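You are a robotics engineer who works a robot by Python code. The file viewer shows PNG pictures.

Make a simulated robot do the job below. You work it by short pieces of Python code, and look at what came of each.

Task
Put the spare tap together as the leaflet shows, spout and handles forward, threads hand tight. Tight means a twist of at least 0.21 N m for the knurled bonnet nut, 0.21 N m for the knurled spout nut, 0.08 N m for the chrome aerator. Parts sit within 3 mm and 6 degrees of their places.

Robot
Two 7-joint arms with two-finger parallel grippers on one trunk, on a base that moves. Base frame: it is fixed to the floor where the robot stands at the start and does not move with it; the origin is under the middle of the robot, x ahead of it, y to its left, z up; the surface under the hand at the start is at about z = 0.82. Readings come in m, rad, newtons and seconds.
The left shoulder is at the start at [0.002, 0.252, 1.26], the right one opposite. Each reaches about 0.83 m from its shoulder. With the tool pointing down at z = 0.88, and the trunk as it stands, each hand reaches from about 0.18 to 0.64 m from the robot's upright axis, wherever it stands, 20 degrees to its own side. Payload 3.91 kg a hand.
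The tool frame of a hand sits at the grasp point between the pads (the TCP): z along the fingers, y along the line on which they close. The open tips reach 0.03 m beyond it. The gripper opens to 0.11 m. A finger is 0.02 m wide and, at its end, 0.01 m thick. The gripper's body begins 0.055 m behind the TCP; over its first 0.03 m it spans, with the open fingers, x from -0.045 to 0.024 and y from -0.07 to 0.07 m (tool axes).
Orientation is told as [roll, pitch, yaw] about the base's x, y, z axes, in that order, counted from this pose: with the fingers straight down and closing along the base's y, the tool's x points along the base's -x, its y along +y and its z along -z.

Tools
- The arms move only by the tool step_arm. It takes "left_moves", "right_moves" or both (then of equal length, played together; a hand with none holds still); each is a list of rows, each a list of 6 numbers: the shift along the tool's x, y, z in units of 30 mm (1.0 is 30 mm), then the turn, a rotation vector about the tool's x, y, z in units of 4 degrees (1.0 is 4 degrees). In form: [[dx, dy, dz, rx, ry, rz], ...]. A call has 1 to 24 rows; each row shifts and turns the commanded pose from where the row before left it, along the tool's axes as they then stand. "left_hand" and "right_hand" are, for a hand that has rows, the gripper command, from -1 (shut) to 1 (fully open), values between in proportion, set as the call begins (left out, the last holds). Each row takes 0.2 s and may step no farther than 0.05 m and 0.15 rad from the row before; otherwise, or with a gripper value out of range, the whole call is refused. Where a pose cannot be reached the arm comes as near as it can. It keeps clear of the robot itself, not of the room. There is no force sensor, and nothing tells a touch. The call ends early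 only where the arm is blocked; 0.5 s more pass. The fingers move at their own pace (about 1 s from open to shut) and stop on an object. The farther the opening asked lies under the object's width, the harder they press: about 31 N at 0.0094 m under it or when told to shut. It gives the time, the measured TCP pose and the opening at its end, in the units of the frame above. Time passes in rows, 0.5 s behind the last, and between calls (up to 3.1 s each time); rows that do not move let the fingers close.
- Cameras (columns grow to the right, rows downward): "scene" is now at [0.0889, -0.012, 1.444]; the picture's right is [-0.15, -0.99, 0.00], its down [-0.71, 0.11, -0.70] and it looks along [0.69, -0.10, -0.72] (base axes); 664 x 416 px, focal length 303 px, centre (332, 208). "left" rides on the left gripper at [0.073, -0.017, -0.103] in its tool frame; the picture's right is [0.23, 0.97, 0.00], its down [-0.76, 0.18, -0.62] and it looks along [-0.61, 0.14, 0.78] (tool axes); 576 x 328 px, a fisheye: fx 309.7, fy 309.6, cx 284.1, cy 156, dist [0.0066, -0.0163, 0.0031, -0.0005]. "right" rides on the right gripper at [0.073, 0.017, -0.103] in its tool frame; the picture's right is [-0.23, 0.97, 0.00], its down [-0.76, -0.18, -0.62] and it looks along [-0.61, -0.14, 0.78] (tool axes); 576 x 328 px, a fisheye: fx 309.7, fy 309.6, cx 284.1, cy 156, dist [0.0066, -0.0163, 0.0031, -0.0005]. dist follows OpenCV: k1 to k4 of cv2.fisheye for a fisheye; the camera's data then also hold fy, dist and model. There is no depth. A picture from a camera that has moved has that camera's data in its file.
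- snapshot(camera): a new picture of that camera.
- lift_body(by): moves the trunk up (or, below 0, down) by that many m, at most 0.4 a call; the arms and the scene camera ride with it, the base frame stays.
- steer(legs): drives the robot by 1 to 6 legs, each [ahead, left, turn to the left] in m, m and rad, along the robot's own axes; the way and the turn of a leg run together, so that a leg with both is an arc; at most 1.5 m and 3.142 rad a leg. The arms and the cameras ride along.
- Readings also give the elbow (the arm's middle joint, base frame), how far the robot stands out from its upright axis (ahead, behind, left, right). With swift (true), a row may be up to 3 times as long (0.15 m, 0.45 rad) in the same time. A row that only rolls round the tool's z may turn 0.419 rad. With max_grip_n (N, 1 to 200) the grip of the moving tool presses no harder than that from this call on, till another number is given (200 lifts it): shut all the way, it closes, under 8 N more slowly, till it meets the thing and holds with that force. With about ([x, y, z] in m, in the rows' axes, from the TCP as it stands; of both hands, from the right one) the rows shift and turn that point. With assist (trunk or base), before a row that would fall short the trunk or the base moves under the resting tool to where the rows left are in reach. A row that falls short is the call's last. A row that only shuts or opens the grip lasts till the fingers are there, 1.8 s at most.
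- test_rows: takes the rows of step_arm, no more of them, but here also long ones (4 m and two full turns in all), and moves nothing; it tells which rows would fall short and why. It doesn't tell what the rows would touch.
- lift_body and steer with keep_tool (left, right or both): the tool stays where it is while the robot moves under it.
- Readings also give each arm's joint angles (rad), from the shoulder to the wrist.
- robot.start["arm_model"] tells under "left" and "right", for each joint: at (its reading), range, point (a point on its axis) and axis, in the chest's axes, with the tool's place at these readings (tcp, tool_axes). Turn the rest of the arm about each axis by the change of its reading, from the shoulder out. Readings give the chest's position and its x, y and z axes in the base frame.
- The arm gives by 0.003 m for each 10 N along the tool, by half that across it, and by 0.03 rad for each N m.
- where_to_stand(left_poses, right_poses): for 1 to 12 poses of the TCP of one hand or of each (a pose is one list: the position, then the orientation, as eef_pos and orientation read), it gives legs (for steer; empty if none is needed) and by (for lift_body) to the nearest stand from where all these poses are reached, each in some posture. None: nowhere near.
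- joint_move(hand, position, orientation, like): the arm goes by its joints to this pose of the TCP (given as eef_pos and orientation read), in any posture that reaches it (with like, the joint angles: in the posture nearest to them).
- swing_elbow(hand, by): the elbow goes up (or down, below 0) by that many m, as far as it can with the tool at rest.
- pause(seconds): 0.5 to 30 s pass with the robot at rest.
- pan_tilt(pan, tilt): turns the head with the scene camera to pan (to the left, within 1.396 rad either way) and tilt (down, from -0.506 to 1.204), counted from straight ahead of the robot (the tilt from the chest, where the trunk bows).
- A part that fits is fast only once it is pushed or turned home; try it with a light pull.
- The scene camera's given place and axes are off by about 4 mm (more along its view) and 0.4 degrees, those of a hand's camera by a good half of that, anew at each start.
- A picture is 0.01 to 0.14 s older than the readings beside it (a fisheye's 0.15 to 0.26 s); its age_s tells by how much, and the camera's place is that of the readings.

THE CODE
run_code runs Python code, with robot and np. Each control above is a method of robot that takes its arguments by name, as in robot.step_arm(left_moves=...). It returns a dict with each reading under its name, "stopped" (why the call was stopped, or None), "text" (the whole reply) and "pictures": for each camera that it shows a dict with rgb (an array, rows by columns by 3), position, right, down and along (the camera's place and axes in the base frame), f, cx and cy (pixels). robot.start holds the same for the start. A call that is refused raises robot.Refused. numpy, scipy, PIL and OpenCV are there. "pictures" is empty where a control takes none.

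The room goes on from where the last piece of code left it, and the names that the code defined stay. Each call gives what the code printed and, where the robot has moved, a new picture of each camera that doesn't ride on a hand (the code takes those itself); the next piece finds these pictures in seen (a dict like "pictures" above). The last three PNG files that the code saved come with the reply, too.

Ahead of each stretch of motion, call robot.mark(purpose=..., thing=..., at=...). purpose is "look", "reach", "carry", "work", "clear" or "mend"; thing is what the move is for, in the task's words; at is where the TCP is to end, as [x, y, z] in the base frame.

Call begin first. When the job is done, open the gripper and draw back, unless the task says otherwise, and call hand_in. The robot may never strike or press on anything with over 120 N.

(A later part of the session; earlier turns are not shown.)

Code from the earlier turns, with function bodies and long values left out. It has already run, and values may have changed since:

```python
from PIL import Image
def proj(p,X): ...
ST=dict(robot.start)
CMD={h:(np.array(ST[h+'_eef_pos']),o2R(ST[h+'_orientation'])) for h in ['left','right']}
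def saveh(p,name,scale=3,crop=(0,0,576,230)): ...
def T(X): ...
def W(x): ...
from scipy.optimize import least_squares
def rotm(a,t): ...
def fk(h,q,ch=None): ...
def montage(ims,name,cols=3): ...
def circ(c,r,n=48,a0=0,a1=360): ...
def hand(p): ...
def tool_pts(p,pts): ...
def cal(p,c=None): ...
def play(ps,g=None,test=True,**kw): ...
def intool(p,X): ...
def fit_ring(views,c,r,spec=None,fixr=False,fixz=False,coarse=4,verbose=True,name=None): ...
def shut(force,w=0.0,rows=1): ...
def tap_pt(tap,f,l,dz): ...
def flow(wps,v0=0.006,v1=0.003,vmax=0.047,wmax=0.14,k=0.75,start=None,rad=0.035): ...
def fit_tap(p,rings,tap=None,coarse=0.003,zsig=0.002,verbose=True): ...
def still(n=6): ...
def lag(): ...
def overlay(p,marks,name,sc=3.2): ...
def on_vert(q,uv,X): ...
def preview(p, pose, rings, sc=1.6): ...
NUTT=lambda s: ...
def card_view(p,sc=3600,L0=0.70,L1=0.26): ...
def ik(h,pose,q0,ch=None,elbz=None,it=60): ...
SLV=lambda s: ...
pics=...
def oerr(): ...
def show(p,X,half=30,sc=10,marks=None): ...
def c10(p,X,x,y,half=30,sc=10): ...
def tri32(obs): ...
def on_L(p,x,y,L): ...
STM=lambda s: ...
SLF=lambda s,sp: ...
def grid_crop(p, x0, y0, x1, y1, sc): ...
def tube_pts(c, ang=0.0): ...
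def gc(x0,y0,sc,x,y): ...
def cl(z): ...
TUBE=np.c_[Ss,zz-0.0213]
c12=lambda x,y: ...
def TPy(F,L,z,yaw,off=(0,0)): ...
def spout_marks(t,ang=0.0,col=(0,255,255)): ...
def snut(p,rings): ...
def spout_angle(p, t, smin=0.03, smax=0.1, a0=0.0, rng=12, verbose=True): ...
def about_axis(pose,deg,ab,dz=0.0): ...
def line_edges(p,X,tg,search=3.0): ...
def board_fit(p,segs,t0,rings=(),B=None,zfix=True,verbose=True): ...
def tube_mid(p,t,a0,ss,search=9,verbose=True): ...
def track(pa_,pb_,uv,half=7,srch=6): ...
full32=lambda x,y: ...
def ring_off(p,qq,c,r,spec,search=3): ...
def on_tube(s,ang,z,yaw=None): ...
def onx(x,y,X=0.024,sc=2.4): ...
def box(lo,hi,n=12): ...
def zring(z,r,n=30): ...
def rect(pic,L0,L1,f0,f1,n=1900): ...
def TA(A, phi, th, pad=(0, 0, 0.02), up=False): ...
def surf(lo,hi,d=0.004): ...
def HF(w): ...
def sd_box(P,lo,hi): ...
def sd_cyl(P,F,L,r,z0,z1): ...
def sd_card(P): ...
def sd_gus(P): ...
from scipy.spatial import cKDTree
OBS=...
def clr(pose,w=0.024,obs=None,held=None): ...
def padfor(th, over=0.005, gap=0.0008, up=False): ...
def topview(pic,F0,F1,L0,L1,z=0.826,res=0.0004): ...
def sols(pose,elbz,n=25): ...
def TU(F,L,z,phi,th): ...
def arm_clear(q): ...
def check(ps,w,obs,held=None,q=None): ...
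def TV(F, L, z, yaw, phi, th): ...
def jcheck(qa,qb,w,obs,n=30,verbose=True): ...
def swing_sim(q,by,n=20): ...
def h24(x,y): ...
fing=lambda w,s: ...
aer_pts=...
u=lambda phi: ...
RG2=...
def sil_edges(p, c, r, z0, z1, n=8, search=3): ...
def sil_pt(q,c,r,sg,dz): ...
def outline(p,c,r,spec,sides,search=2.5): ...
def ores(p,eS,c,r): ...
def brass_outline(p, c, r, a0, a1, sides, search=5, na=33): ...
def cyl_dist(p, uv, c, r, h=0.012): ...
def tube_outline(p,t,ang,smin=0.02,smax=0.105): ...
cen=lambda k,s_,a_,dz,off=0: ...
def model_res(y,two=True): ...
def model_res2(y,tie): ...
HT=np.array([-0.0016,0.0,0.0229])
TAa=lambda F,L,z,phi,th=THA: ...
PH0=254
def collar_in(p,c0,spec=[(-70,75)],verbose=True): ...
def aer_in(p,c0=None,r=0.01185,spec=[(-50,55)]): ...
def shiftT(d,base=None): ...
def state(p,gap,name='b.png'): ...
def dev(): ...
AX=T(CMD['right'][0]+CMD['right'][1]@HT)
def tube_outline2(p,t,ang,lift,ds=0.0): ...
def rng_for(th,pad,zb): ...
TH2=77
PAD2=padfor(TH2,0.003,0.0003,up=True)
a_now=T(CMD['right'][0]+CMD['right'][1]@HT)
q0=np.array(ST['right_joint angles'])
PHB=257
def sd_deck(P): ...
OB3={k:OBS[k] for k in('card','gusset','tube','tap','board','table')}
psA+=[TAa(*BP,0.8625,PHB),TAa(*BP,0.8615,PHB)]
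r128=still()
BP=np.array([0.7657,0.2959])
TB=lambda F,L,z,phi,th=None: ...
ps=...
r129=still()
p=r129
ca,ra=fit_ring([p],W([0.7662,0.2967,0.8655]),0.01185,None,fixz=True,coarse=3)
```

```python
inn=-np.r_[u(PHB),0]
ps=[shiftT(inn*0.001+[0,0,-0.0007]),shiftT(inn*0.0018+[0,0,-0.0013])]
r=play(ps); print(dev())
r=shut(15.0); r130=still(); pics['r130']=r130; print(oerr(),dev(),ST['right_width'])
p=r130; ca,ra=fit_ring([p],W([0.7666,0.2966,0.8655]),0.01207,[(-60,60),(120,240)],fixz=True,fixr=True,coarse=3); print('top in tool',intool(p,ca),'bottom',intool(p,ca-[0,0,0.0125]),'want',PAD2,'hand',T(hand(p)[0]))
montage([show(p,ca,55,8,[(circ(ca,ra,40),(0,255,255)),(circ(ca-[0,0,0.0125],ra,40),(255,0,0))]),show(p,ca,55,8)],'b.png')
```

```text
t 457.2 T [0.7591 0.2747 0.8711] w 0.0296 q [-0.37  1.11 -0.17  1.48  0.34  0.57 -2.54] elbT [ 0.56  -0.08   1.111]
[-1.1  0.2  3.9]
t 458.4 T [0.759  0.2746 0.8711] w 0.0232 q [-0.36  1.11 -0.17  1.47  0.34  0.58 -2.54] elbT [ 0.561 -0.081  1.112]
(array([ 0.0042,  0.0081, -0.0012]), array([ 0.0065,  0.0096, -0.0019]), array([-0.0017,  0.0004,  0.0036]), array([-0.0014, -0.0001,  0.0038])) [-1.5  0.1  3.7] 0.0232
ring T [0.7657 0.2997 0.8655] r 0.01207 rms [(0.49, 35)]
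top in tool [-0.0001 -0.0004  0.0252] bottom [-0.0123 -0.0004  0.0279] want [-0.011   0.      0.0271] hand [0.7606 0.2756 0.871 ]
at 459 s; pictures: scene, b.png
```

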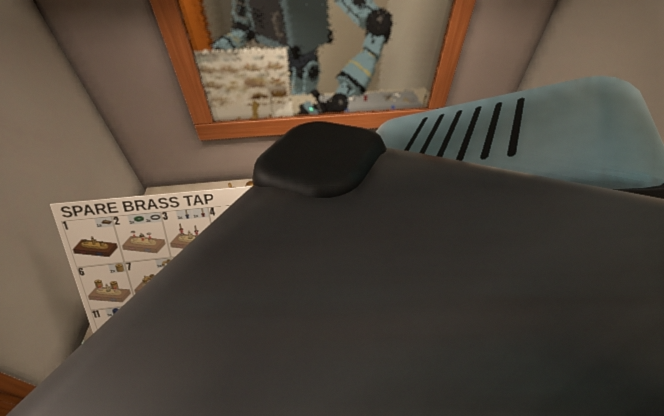

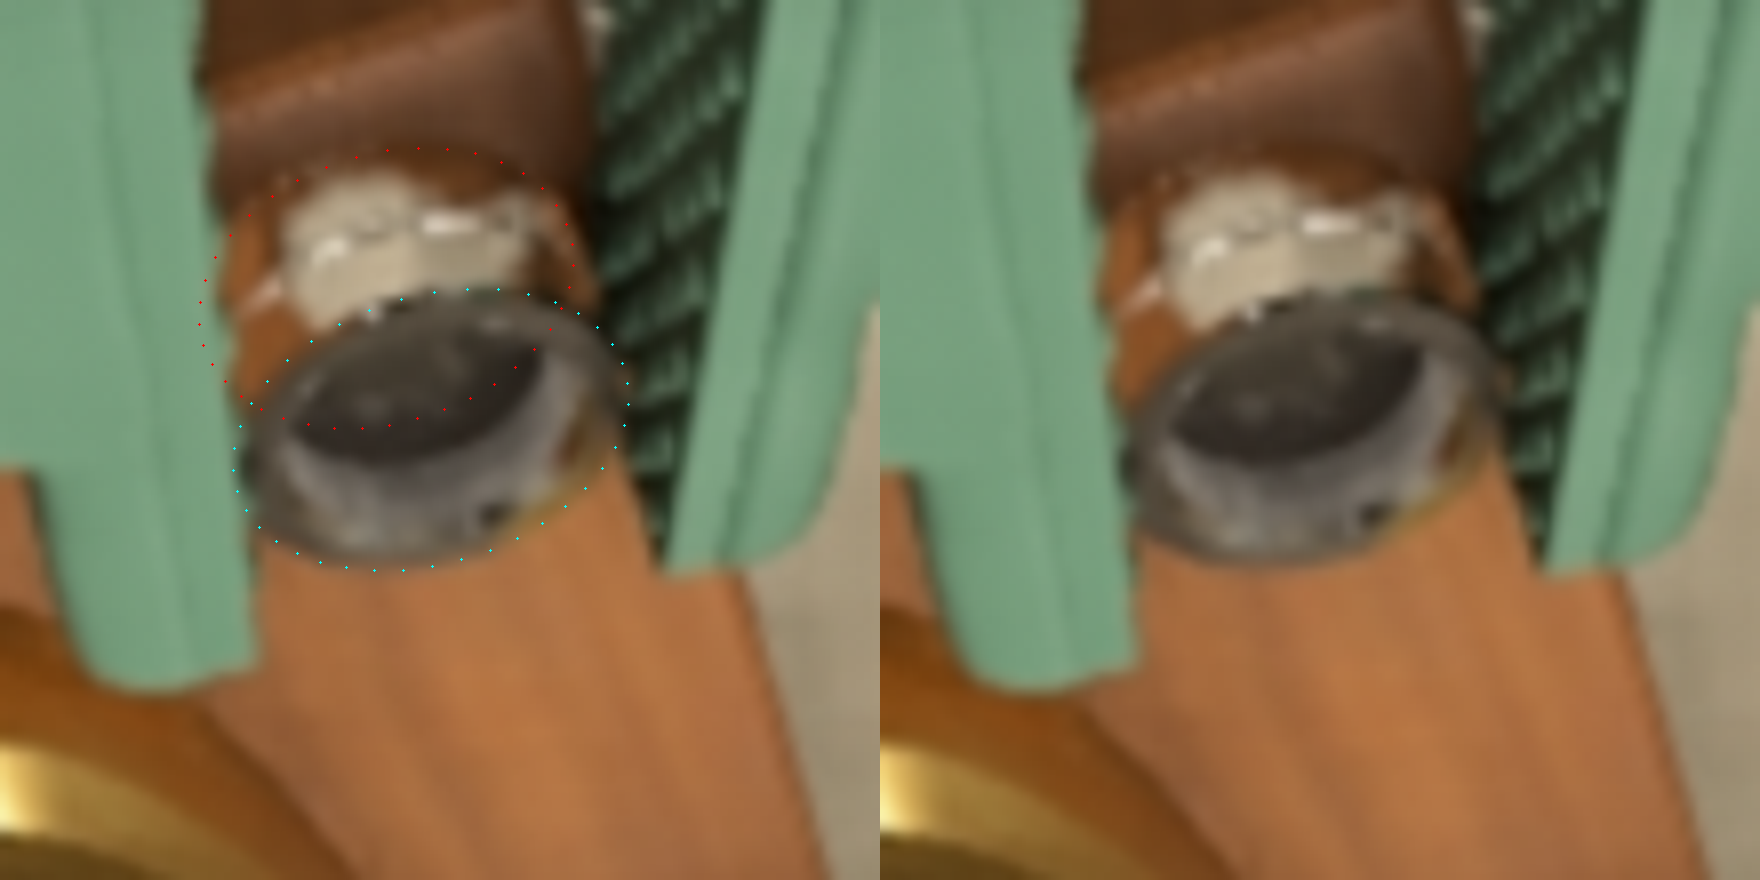

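```python
HT=np.array([0.0006,0.0,0.024]); TH2=77.3; UPT=np.array([np.sin(np.radians(TH2)),0,-np.cos(np.radians(TH2))]); ex=np.cross([0,1,0],UPT)
aer_pts=np.concatenate([HT-UPT*h+0.012*(np.outer(np.cos(a_),[0,1,0])+np.outer(np.sin(a_),ex)) for h in(0,0.006,0.0125) for a_ in [np.linspace(0,2*np.pi,24,endpoint=False)]])
TAa=lambda F,L,z,phi,th=None:TA([F,L,z],phi,th or TH2,HT,True)
a0=T(CMD['right'][0]+CMD['right'][1]@HT); print(a0)
AX=np.array([0.7107,0.3917]); PH0=254
OB3['collar']=lambda P:np.minimum(sd_cyl(P,*AX,0.0106,0.9125,0.926),sd_cyl(P,*AX,0.008,0.9075,0.926))
ps=flow([TAa(a0[0]-0.002,a0[1],0.888,PHB),TAa(*(AX+0.04*u(268)),0.899,PH0+2),TAa(*(AX+0.004*u(262)),0.901,PH0),TAa(*AX,0.9028,PH0)],v0=0.005,v1=0.002,rad=0.015); ps+=[ps[-1]]
check(ps,0.0232,OB3,held=aer_pts); print(len(ps))
robot.mark(purpose='carry',thing='chrome aerator',at=[float(x) for x in TAa(*AX,0.911,PH0)[0]])
r=play(ps); r131=still(); pics['r131']=r131; print(oerr(),dev(),ST['right_width'])
p=r131; ca=aer_in(p,r=0.012); print('aerator in tool',intool(p,ca)); c1=ca+[0,0,0.009]
montage([show(p,c1,50,9,[(circ(ca,0.012,40),(0,255,255)),(circ(c1,0.0106,40),(255,0,0)),(circ(c1-[0,0,0.0042],0.008,40),(0,255,0))]),show(p,c1,50,9)],'b.png'); saveh(p,'a.png',2.4,(0,0,576,260))
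```

```text
[0.766  0.2972 0.8627]
end q [-0.28  0.95 -0.12  1.8   0.37  0.13 -2.68] elb [ 0.537 -0.068  1.071] min clear 0.1 at row 7 max j2 1.13 min margin [0.69 1.36 2.4  0.71 2.48 1.45 0.32] err 0.0
{'card': (0.0368, 7), 'gusset': (0.0121, 7), 'tube': (0.0103, 7), 'tap': (0.0133, 0), 'board': (0.0043, 0), 'table': (0.0151, 0), 'collar': (0.001, 7)}
arm: card 0.04 lowest 0.886 wall 0.227 max dq [0.08 0.07 0.06 0.12 0.02 0.15 0.06]
9
t 460.8 T [0.7039 0.369  0.9095] w 0.0232 q [-0.3   0.95 -0.09  1.82  0.34  0.12 -2.66] elbT [ 0.538 -0.068  1.069]
(array([-0.003 , -0.0001,  0.0034]), array([-0.002 ,  0.0017,  0.0059]), array([-0.0003, -0.0001,  0.0021]), array([-0.0007,  0.001 ,  0.0011])) [-0.5  0.5  1.6] 0.0232
aerator in tool [0.0006 0.0007 0.0242]
at 461 s; pictures: scene, b.png, a.png
```

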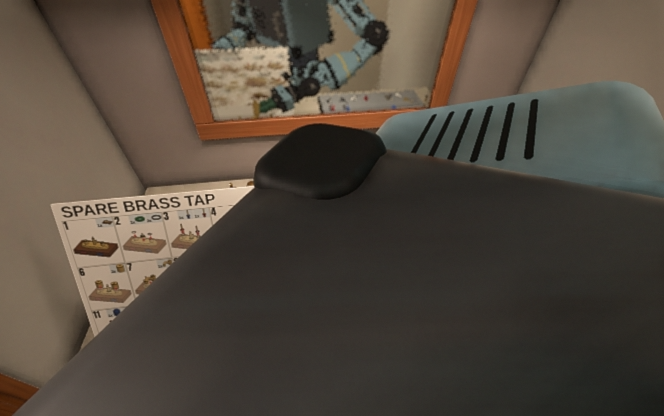

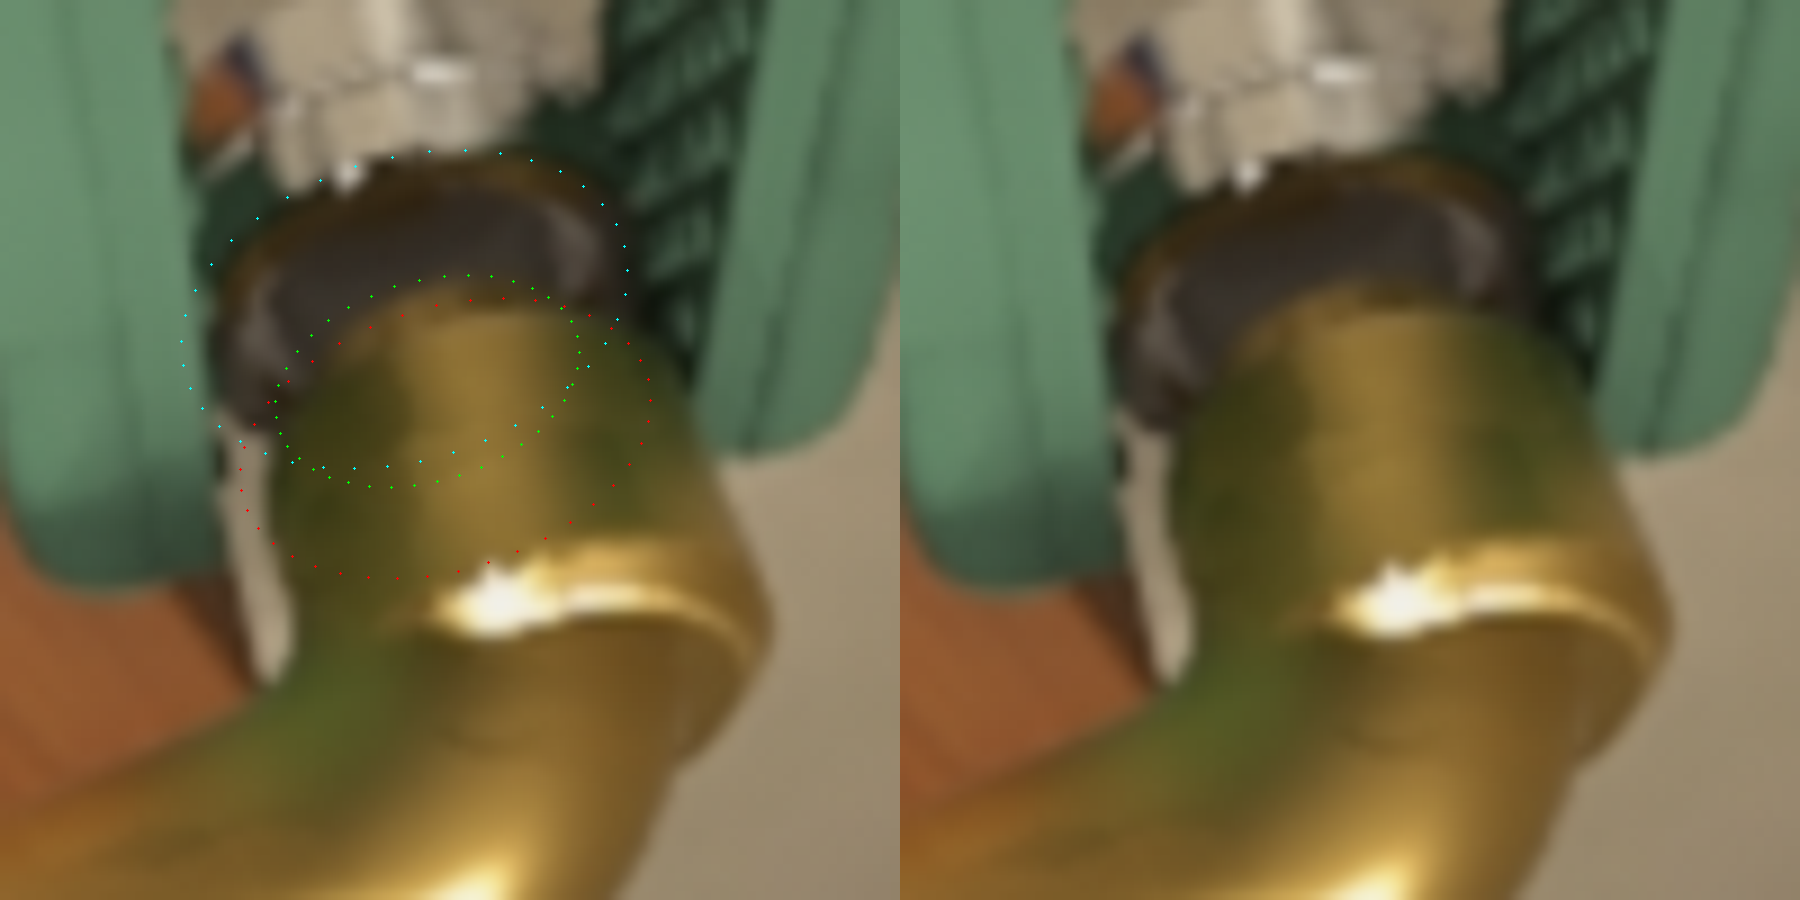

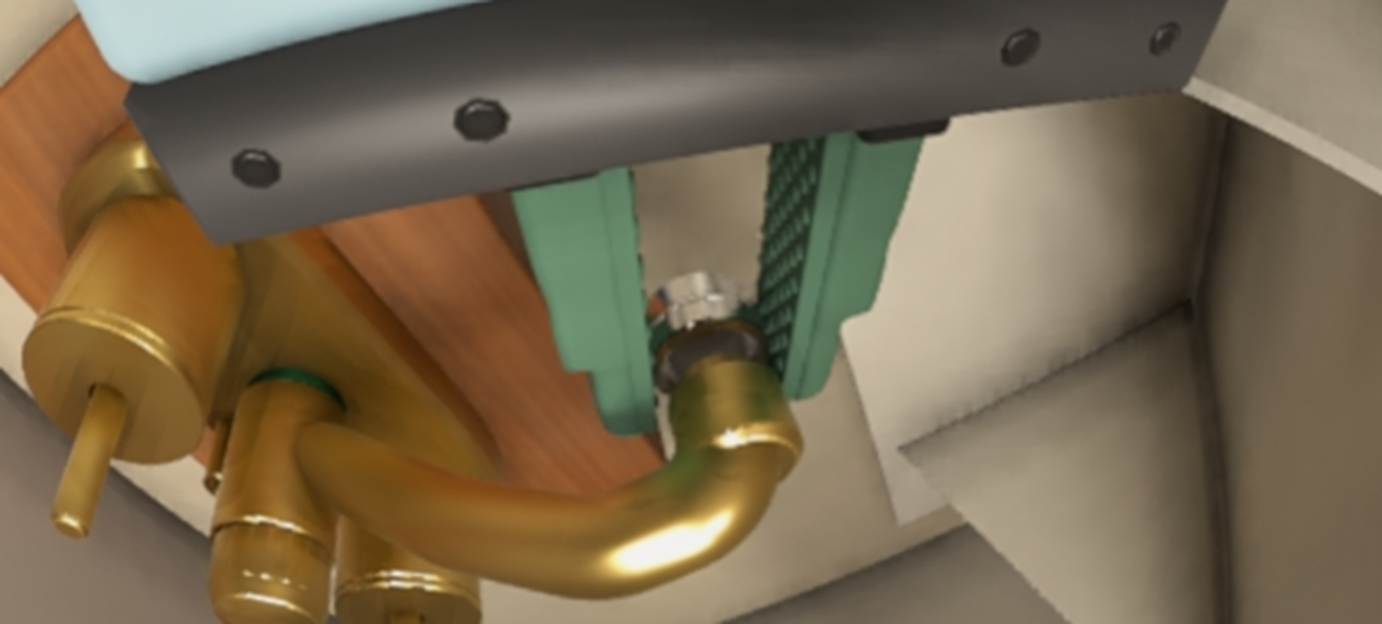

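```python
p=r131; q=cal(p); t131=fit_tap(p,RG2,dict(c=W([0.8185,0.388,0.895]),yaw=0.002),coarse=0.003,zsig=0.002)
def h9(p,X,x,y,half=50,sc=9): return c10(p,X,x,y,half,sc)
pts=np.array([h9(p,c1,*xy) for xy in [(271,480),(272,510),(281,570),(290,610),(283,432),(310,396),(365,352),(440,320),(480,313),(540,312),(600,318),(645,340),(680,385),(700,425),(716,468)]])
npt=np.array([h9(p,c1,*xy) for xy in [(335,345),(375,313),(430,291),(480,284),(530,290)]])
for gap in (0.007,0.009,0.011):
    z_=tool_pts(p,HT)[2]+gap
    so=least_squares(lambda y:np.r_[cyl_dist(p,pts,np.r_[y[:2],z_],y[2]),cyl_dist(p,npt,np.r_[y[:2],z_-y[3]],0.0079,0.006)]/0.0003,np.r_[c1[:2],0.0106,0.0045],x_scale=0.001)
    cc=np.r_[so.x[:2],z_]; print(gap,'r',so.x[2].round(5),'nipple',so.x[3].round(4),'rms',np.sqrt(np.mean(so.fun**2)).round(2),'offset',np.round(T(cc-tool_pts(p,HT))*1000,2),'tap frame',np.round(T(cc-t131['c']),4))
print('r123: tap frame [-0.1086 0.0039 0.0167], slope -0.64')
for k in ('r129','r130'):
    c_,r_=fit_ring([pics[k]],tool_pts(pics[k],HT if k=='r130' else [0.0008,0,0.026]),0.012,[(-50,50),(130,230)],fixz=True,coarse=2,verbose=False); print(k,intool(pics[k],c_),r_)
```

```text
tap T [0.8206 0.3891 0.8959] yaw 0.07 rms [(0.34, 41), (0.55, 22), (0.82, 7), (0.61, 15), (0.31, 20)]
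0.007 r 0.01116 nipple 0.005 rms 0.51 offset [0.05 4.36 7.  ] tap frame [-0.1083  0.008   0.0154]
0.009 r 0.01091 nipple 0.0048 rms 0.51 offset [-0.23  1.82  9.  ] tap frame [-0.1086  0.0054  0.0174]
0.011 r 0.01066 nipple 0.0045 rms 0.5 offset [-0.52 -0.72 11.  ] tap frame [-0.1088  0.0029  0.0194]
r123: tap frame [-0.1086 0.0039 0.0167], slope -0.64
r129 [0.0008 0.0003 0.026 ] 0.012109700525248686
r130 [ 0.0006 -0.0004  0.0239] 0.012056214695088488
at 461 s; pictures: none, as the robot has not moved
```

```python
HT=np.array([0.0006,-0.0003,0.024])
B0=CMD['right']; dx,dy=-0.0002,-0.0006
ps=[shiftT([dx,dy,z_],B0) for z_ in(0.002,0.0045,0.0063,0.0075,0.0085)]
r=play(ps); r132=still(); pics['r132']=r132; print(oerr(),dev(),ST['right_width'])
def view(p,gap,name='b.png',prev=None):
    ca=tool_pts(p,HT); c1=ca+[0,0,gap]
    montage([show(p,ca+[0,0,0.002],42,10,[(circ(ca,0.012,40),(0,255,255)),(circ(c1,0.0106,40),(255,0,0))]),show(p,ca+[0,0,0.002],42,10)]+([show(prev,tool_pts(prev,HT)+[0,0,0.002],42,10)] if prev else []),name)
view(r132,0.003)
```

```text
t 462.5 T [0.7036 0.3676 0.9141] w 0.0232 q [-0.31  0.96 -0.08  1.84  0.35  0.1  -2.65] elbT [ 0.538 -0.072  1.073]
(array([-0.005 , -0.0041,  0.0028]), array([-0.0016, -0.0038,  0.0018]), array([-0.0003,  0.0004, -0.0009]), array([-0.0001,  0.0007, -0.0003])) [-0.2  0.5 -0.6] 0.0232
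at 463 s; pictures: scene, b.png
```

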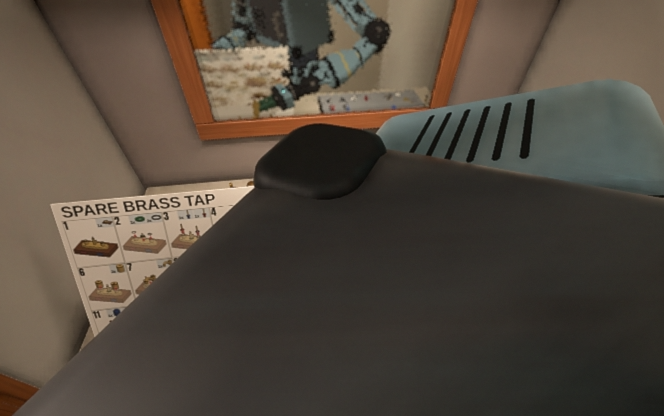

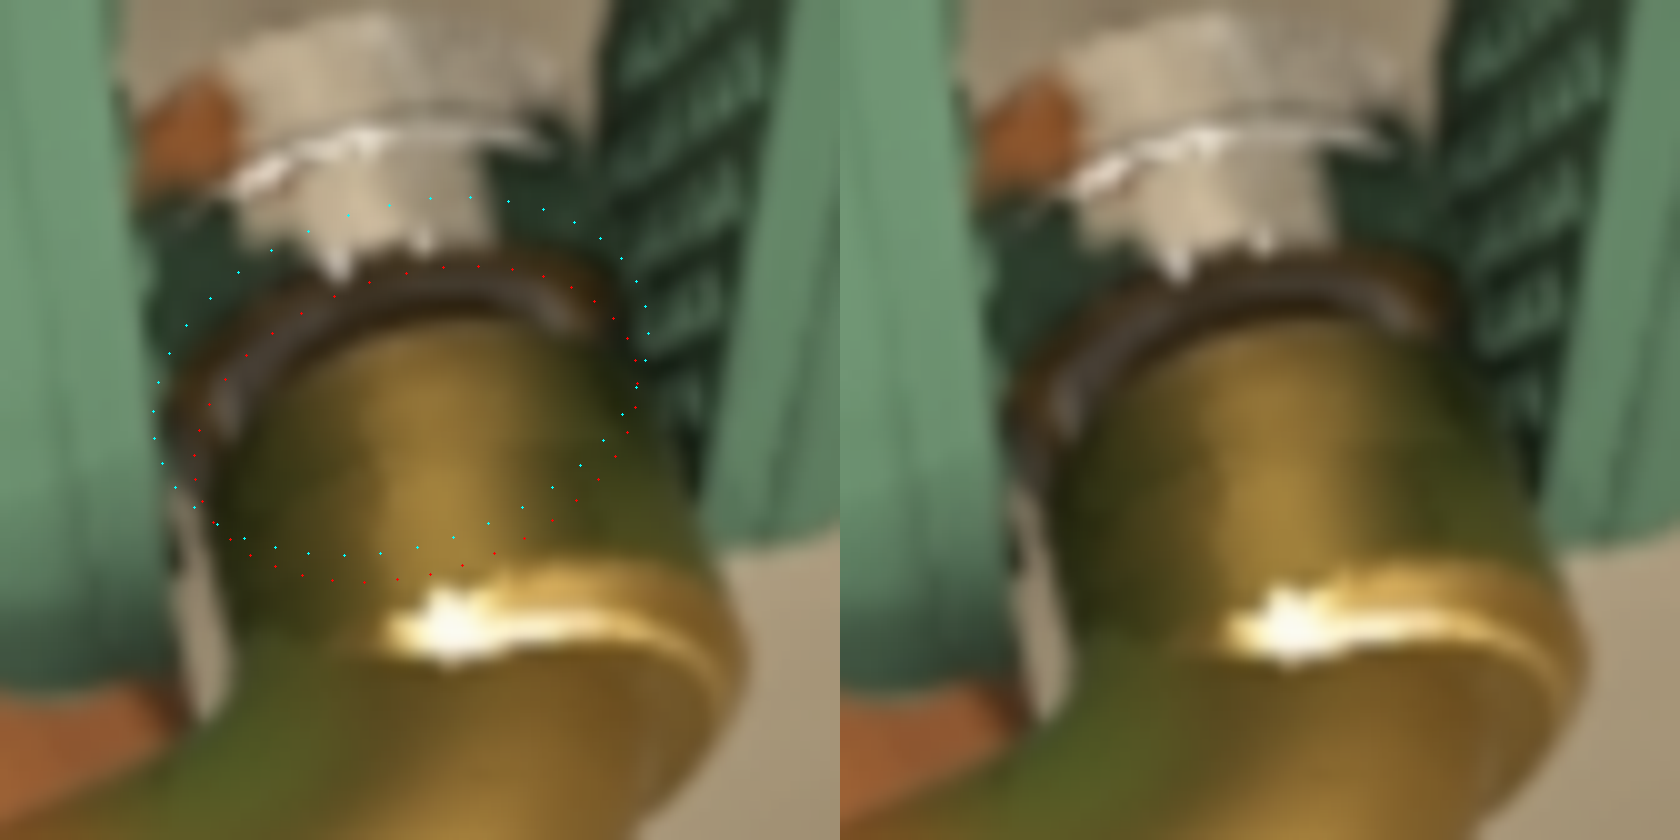

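```python
def aer_rings(p,ct,tilt,hs=(0,0.006,0.0125),r=0.012):
    # rings of the aerator with top centre ct (tool axes), leaned by tilt (deg, + = top away from the camera)
    a=np.radians(tilt); inn_=np.array([np.cos(np.radians(TH2)),0,np.sin(np.radians(TH2))]); up_=UPT*np.cos(a)+inn_*np.sin(a); e2=np.cross([0,1,0],up_); an=np.linspace(0,2*np.pi,48,endpoint=False)
    return [tool_pts(p,np.asarray(ct)-up_*h+r*(np.outer(np.cos(an),[0,1,0])+np.outer(np.sin(an),e2))) for h in hs]
INN=np.array([np.cos(np.radians(TH2)),0,np.sin(np.radians(TH2))])
def piv(tilt,dpiv=0.0063): a=np.radians(tilt); return HT-UPT*dpiv+dpiv*(UPT*np.cos(a)+INN*np.sin(a))
ims=[]
for p_,tl in ((r131,0),(r132,10),(r132,16)):
    R3=aer_rings(p_,piv(tl),tl); ims.append(show(p_,tool_pts(p_,HT)-[0,0,0.001],46,8,[(R3[0],(0,255,255)),(R3[1],(0,255,0)),(R3[2],(255,0,0))]))
montage(ims,'b.png')
```

```text
at 463 s; pictures: none, as the robot has not moved
```

View /workdir/runs/start0/b.png

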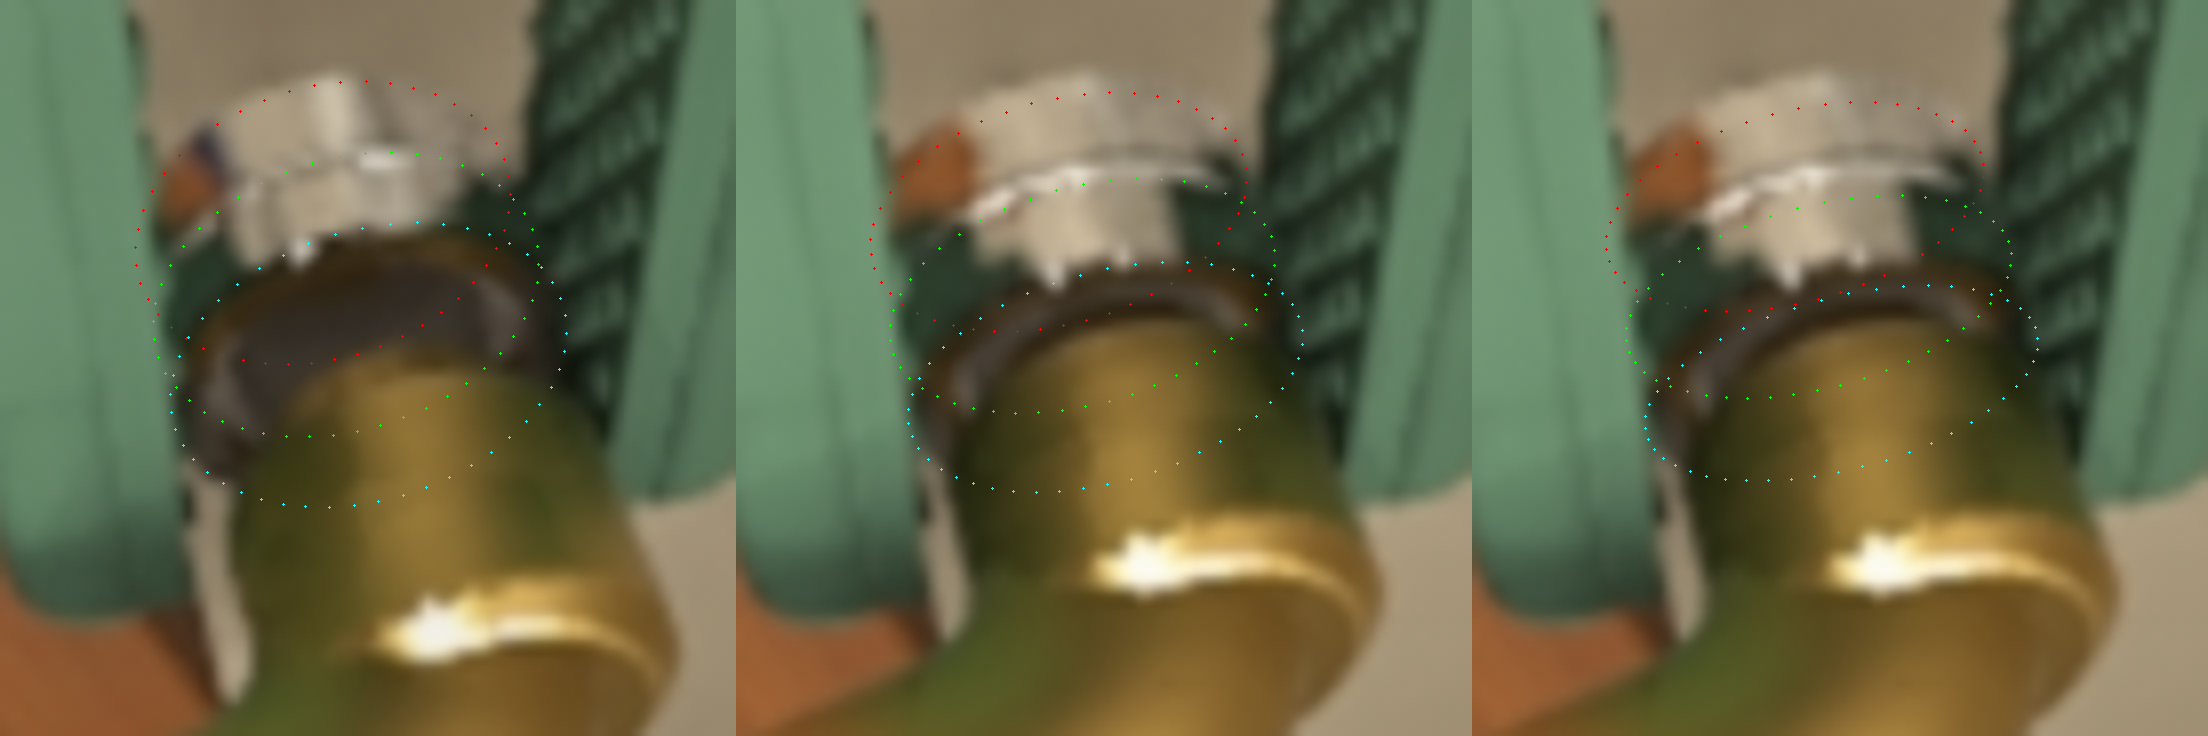

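```python
uv0=proj(cal(r132),tool_pts(r132,HT)); u0,v0=int(uv0[0]),int(uv0[1]); print(u0,v0)
def fixcrop(p,hw=34,up=42,dn=26,sc=10,gam=0.75):
    a=p['rgbf'][v0-dn:v0+up,u0-hw:u0+hw]; a=np.clip(255*(np.clip(a,0,255)/255)**gam,0,255).astype(np.uint8)
    a=np.array(Image.fromarray(a).resize((a.shape[1]*sc,a.shape[0]*sc),Image.BICUBIC))[::-1,::-1].copy()
    for y in range(0,a.shape[0],50): a[y,::6]=(255,0,0)
    return a
montage([fixcrop(x) for x in(r130,r131,r132)],'c.png')
```

```text
279 108
at 463 s; pictures: none, as the robot has not moved
```

View /workdir/runs/start0/c.png

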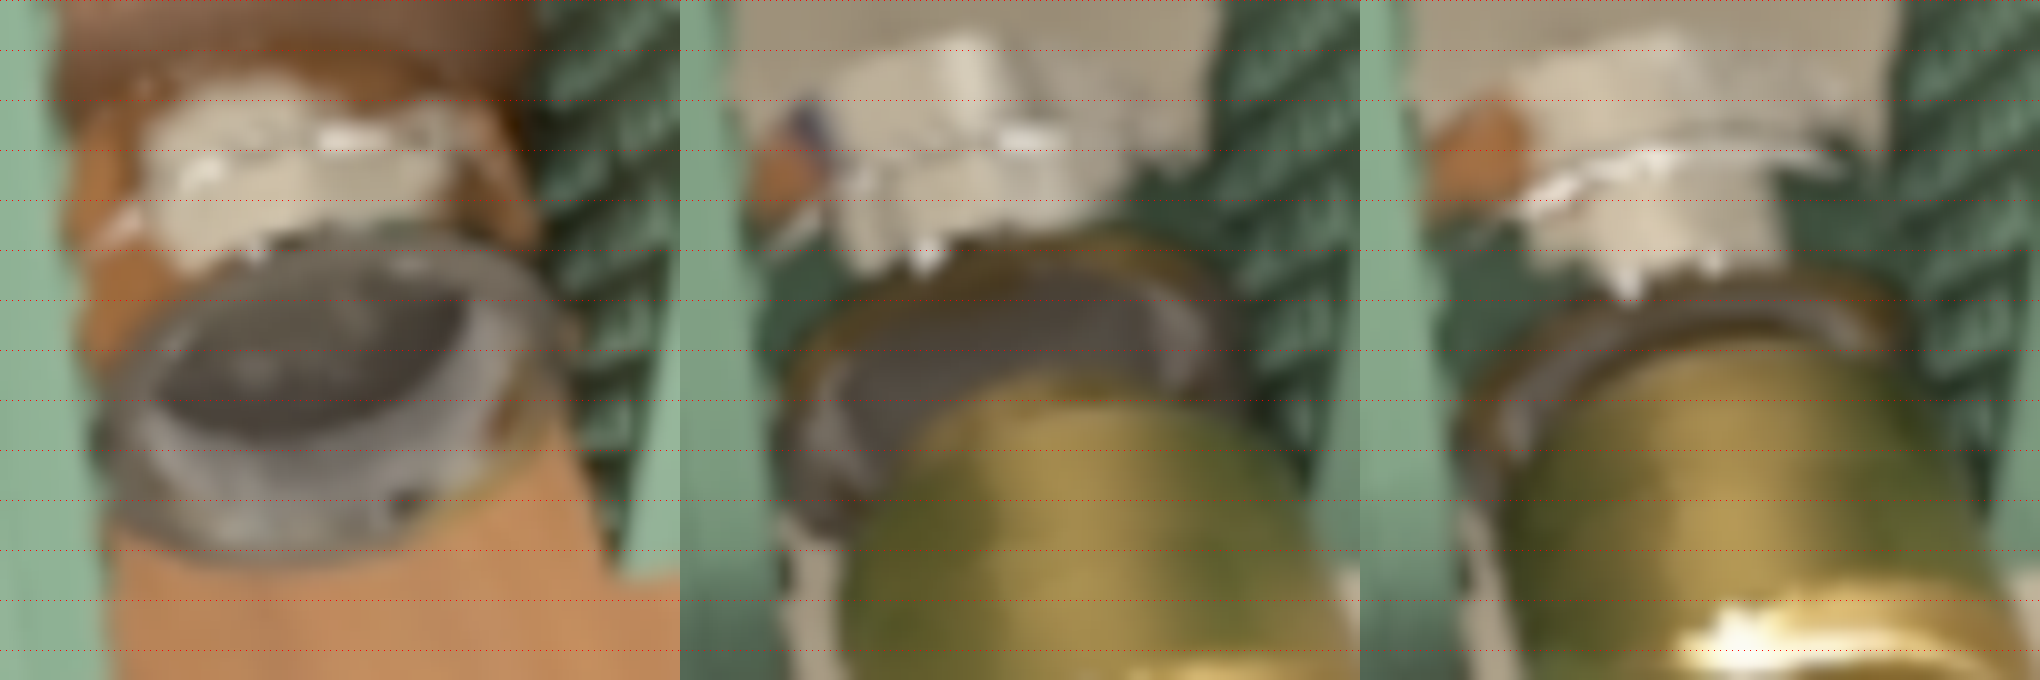

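```python
def fx(x,y,hw=34,up=42,sc=10): return u0+hw-1-((x+0.5)/sc-0.5), v0+up-1-((y+0.5)/sc-0.5)
def collar_off(p,pts,gaps):
    for gap in gaps:
        z_=tool_pts(p,HT)[2]+gap
        so=least_squares(lambda y:cyl_dist(p,pts,np.r_[y[:2],z_],0.01085)/0.0003,tool_pts(p,HT)[:2],x_scale=0.001)
        cc=np.r_[so.x[:2],z_]; d=T(cc-tool_pts(p,HT)); print('gap',gap,'offset',np.round(d*1000,2),'inward',round(-d[:2]@u(PH0)*1000,2),'rms',np.sqrt(np.mean(so.fun**2)).round(2))
pts=np.array([fx(x-1360,y) for x,y in [(1498,520),(1505,570),(1520,640),(1510,470),(1560,410),(1620,368),(1690,344),(1750,337),(1820,345),(1890,368),(1945,420),(1985,500)]])
collar_off(r132,pts,(0.002,0.003,0.004,0.005))
t132=fit_tap(r132,RG2,dict(c=W([0.8185,0.388,0.895]),yaw=0.002),coarse=0.003,zsig=0.002)
print('HT in tap frame',T(tool_pts(r131,HT)-t131['c']),T(tool_pts(r132,HT)-t132['c']))
```

```text
gap 0.002 offset [0.56 4.53 2.  ] inward 4.5 rms 1.04
gap 0.003 offset [0.44 3.49 3.  ] inward 3.47 rms 0.95
gap 0.004 offset [0.31 2.45 4.  ] inward 2.44 rms 0.89
gap 0.005 offset [0.19 1.4  5.  ] inward 1.4 rms 0.89
tap T [0.8198 0.3888 0.8954] yaw 0.06 rms [(0.23, 40), (0.58, 24), (0.57, 6), (0.6, 14), (0.23, 20)]
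HT in tap frame [-0.1086  0.0037  0.0084] [-0.1092  0.0023  0.0143]
at 463 s; pictures: none, as the robot has not moved
```

```python
inn=-np.r_[u(PH0),0]; B0=CMD['right']
ps=[shiftT(inn*d_+[0,0,z_],B0) for d_,z_ in((0.001,0),(0.002,0),(0.0025,0.0003))]
r=play(ps); r133=still(); pics['r133']=r133; print(oerr(),dev(),ST['right_width'])
t133=fit_tap(r133,RG2,dict(c=W([0.8185,0.388,0.895]),yaw=0.002),coarse=0.003,zsig=0.002); print('HT in tap frame',T(tool_pts(r133,HT)-t133['c']))
montage([fixcrop(x,dn=30) for x in(r131,r132,r133)],'a.png')
```

```text
t 463.7 T [0.703  0.3696 0.9166] w 0.0232 q [-0.3   0.96 -0.08  1.84  0.35  0.1  -2.65] elbT [ 0.538 -0.067  1.074]
(array([-0.002 , -0.0011,  0.0032]), array([-0.0037, -0.0013,  0.0042]), array([-0.0017, -0.0011,  0.0003]), array([-0.0006, -0.    , -0.0006])) [-1.2 -0.6 -0.1] 0.0232
tap T [0.8187 0.3888 0.8954] yaw 0.09 rms [(0.27, 41), (0.58, 24), (0.47, 7), (0.6, 14), (0.2, 20)]
HT in tap frame [-0.1091  0.0048  0.0164]
at 464 s; pictures: scene
```

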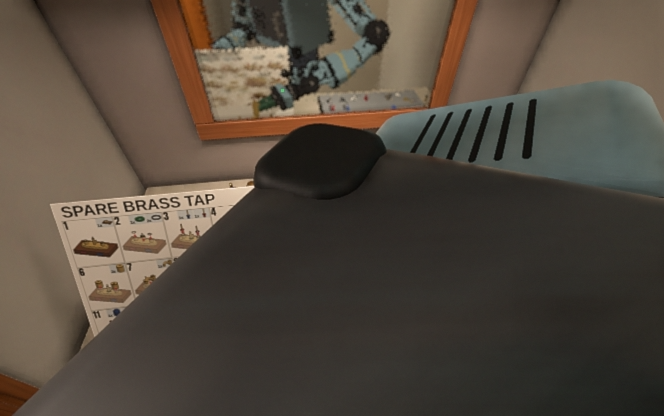

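View /workdir/runs/start0/a.png

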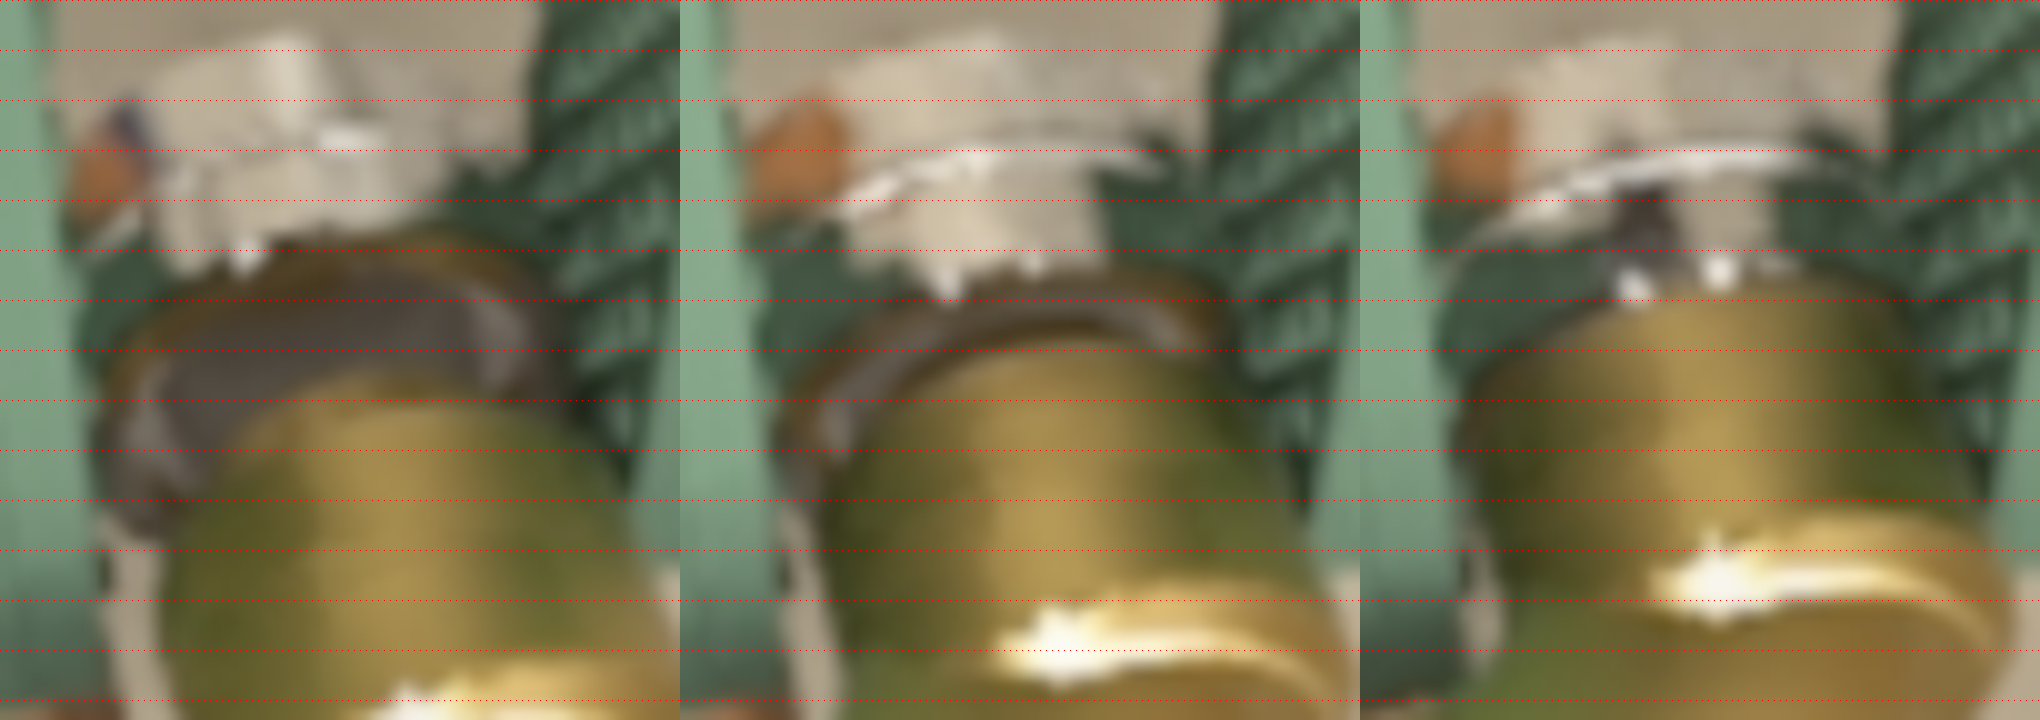

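```python
robot.mark(purpose='work',thing='chrome aerator',at=[float(x) for x in CMD['right'][0]])
B0=CMD['right']; ps=[B0]+[shiftT(inn*d_+[0,0,z_],B0) for d_,z_ in((0.0003,0.0004),(0.0006,0.0008),(0.0006,0.001))]
r=play(ps,max_grip_n=4.0); r134=still(); pics['r134']=r134; print(oerr(),dev(),ST['right_width'])
def tapat(p):
    t_=fit_tap(p,RG2,dict(c=W([0.8185,0.388,0.895]),yaw=0.002),coarse=0.003,zsig=0.002,verbose=False); print('HT in tap frame',np.round(T(tool_pts(p,HT)-t_['c']),4),'tap',np.round(T(t_['c']),4)); return t_
tapat(r134)
def mont2(ps_,name):
    ims=[fixcrop(x,dn=30) for x in ps_]; M_=np.concatenate(ims,1); Image.fromarray(M_).resize((int(M_.shape[1]*0.85),int(M_.shape[0]*0.85)),Image.LANCZOS).save(name)
mont2((r131,r133,r134),'b.png')
```

```text
t 465.1 T [0.7041 0.37   0.9201] w 0.0234 q [-0.3   0.96 -0.07  1.85  0.35  0.1  -2.65] elbT [ 0.538 -0.071  1.076]
(array([-0.002 , -0.0011,  0.0032]), array([-0.0023, -0.0007,  0.0026]), array([-0.0008, -0.0014,  0.0028]), array([-0.0007,  0.0003,  0.0016])) [-0.8 -0.6  2.2] 0.0234
HT in tap frame [-0.109   0.0051  0.0189] tap [0.8197 0.389  0.8947]
at 466 s; pictures: scene, b.png
```

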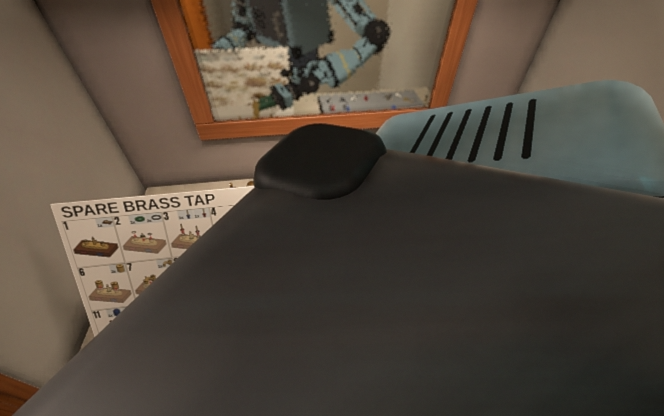

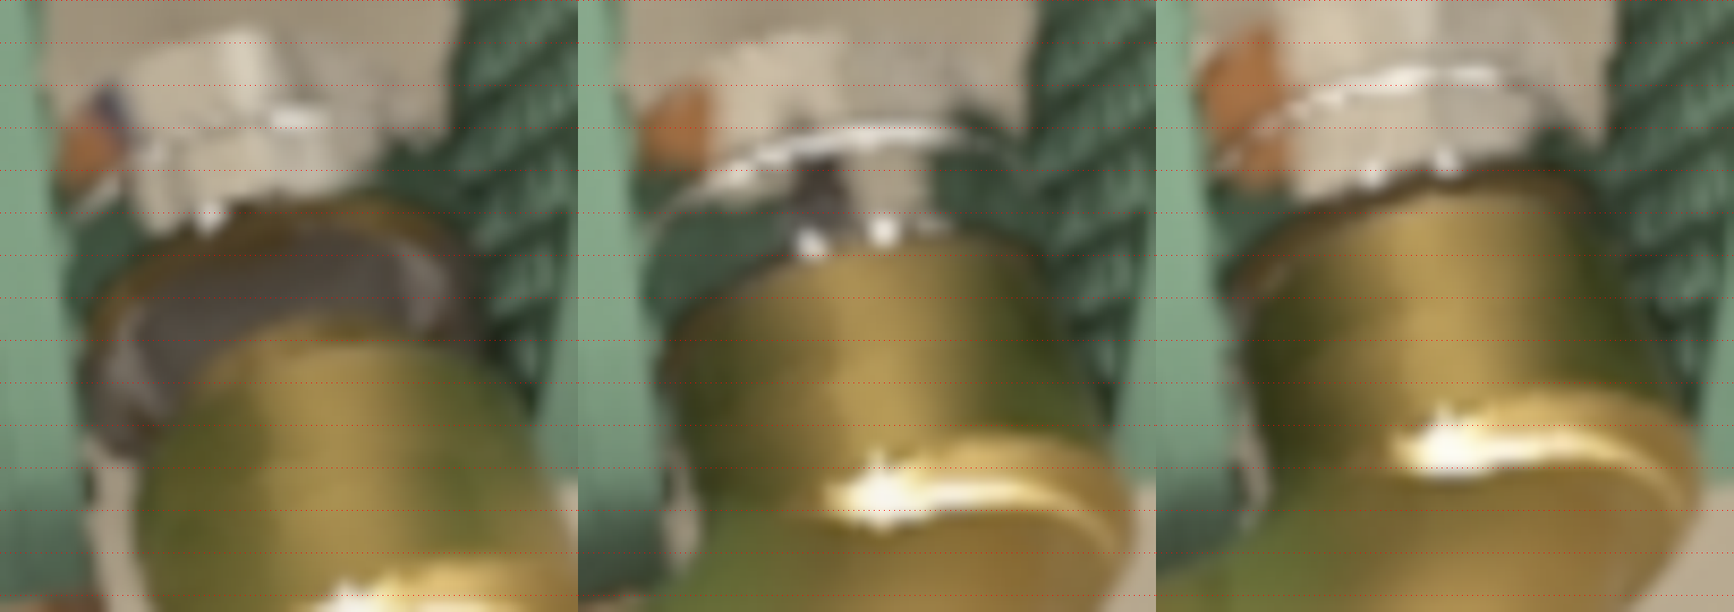

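```python
p=r134; t134=tapat(p)
pts=np.array([fx((x-1156)/0.85,y/0.85) for x,y in [(1252,370),(1258,420),(1268,480),(1262,320),(1300,268),(1350,228),(1410,202),(1470,192),(1540,196),(1590,222),(1640,300),(1670,365)]])
collar_off(p,pts,(-0.002,-0.0015,-0.001,0))
for l_,dzf in ((0.0054,0.0174),(0.0042,0.0184)):
    ang=-np.degrees(np.arctan2(l_,0.1088)); a_=np.radians(ang); lift=0.003+dzf-0.0178
    TB_=np.array([tap_pt(t134,-s*np.cos(a_),-s*np.sin(a_),z+lift*s/0.11) for s,z in TUBE if s<0.1035]); tr=cKDTree(TB_); axp=tap_pt(t134,-0.1088,l_,dzf); t_,R_=hand(p)
    out=[]
    for d_ in range(0,37,4):
        Rz=rotm([0,0,1],np.radians(d_)); P=axp+(t_+HF(0.0234)@R_.T-axp)@Rz.T; out.append(round((tr.query(P)[0].min()-0.0093)*1000,1))
    print(l_,dzf,out)
    if l_>0.005: overlay(p,[(tube_outline2(p,t134,ang,lift),(0,255,255)),(tool_pts(p,box([-0.01,0.0117,-0.03],[0.01,0.0217,0.03],20)),(255,255,0))],'c.png',3.2)
```

```text
HT in tap frame [-0.109   0.0051  0.0189] tap [0.8197 0.389  0.8947]
gap -0.002 offset [-0.15  1.41 -2.  ] inward 1.31 rms 0.88
gap -0.0015 offset [-0.21  0.92 -1.5 ] inward 0.83 rms 0.79
gap -0.001 offset [-0.27  0.43 -1.  ] inward 0.34 rms 0.72
gap 0 offset [-0.38 -0.54  0.  ] inward -0.63 rms 0.59
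0.0054 0.0174 [np.float64(0.4), np.float64(0.2), np.float64(0.1), np.float64(-0.1), np.float64(-0.3), np.float64(-0.4), np.float64(-0.5), np.float64(-0.6), np.float64(-0.9), np.float64(-1.4)]
0.0042 0.0184 [np.float64(0.9), np.float64(0.8), np.float64(0.6), np.float64(0.5), np.float64(0.3), np.float64(0.2), np.float64(0.1), np.float64(-0.1), np.float64(-0.3), np.float64(-0.8)]
at 466 s; pictures: c.png
```

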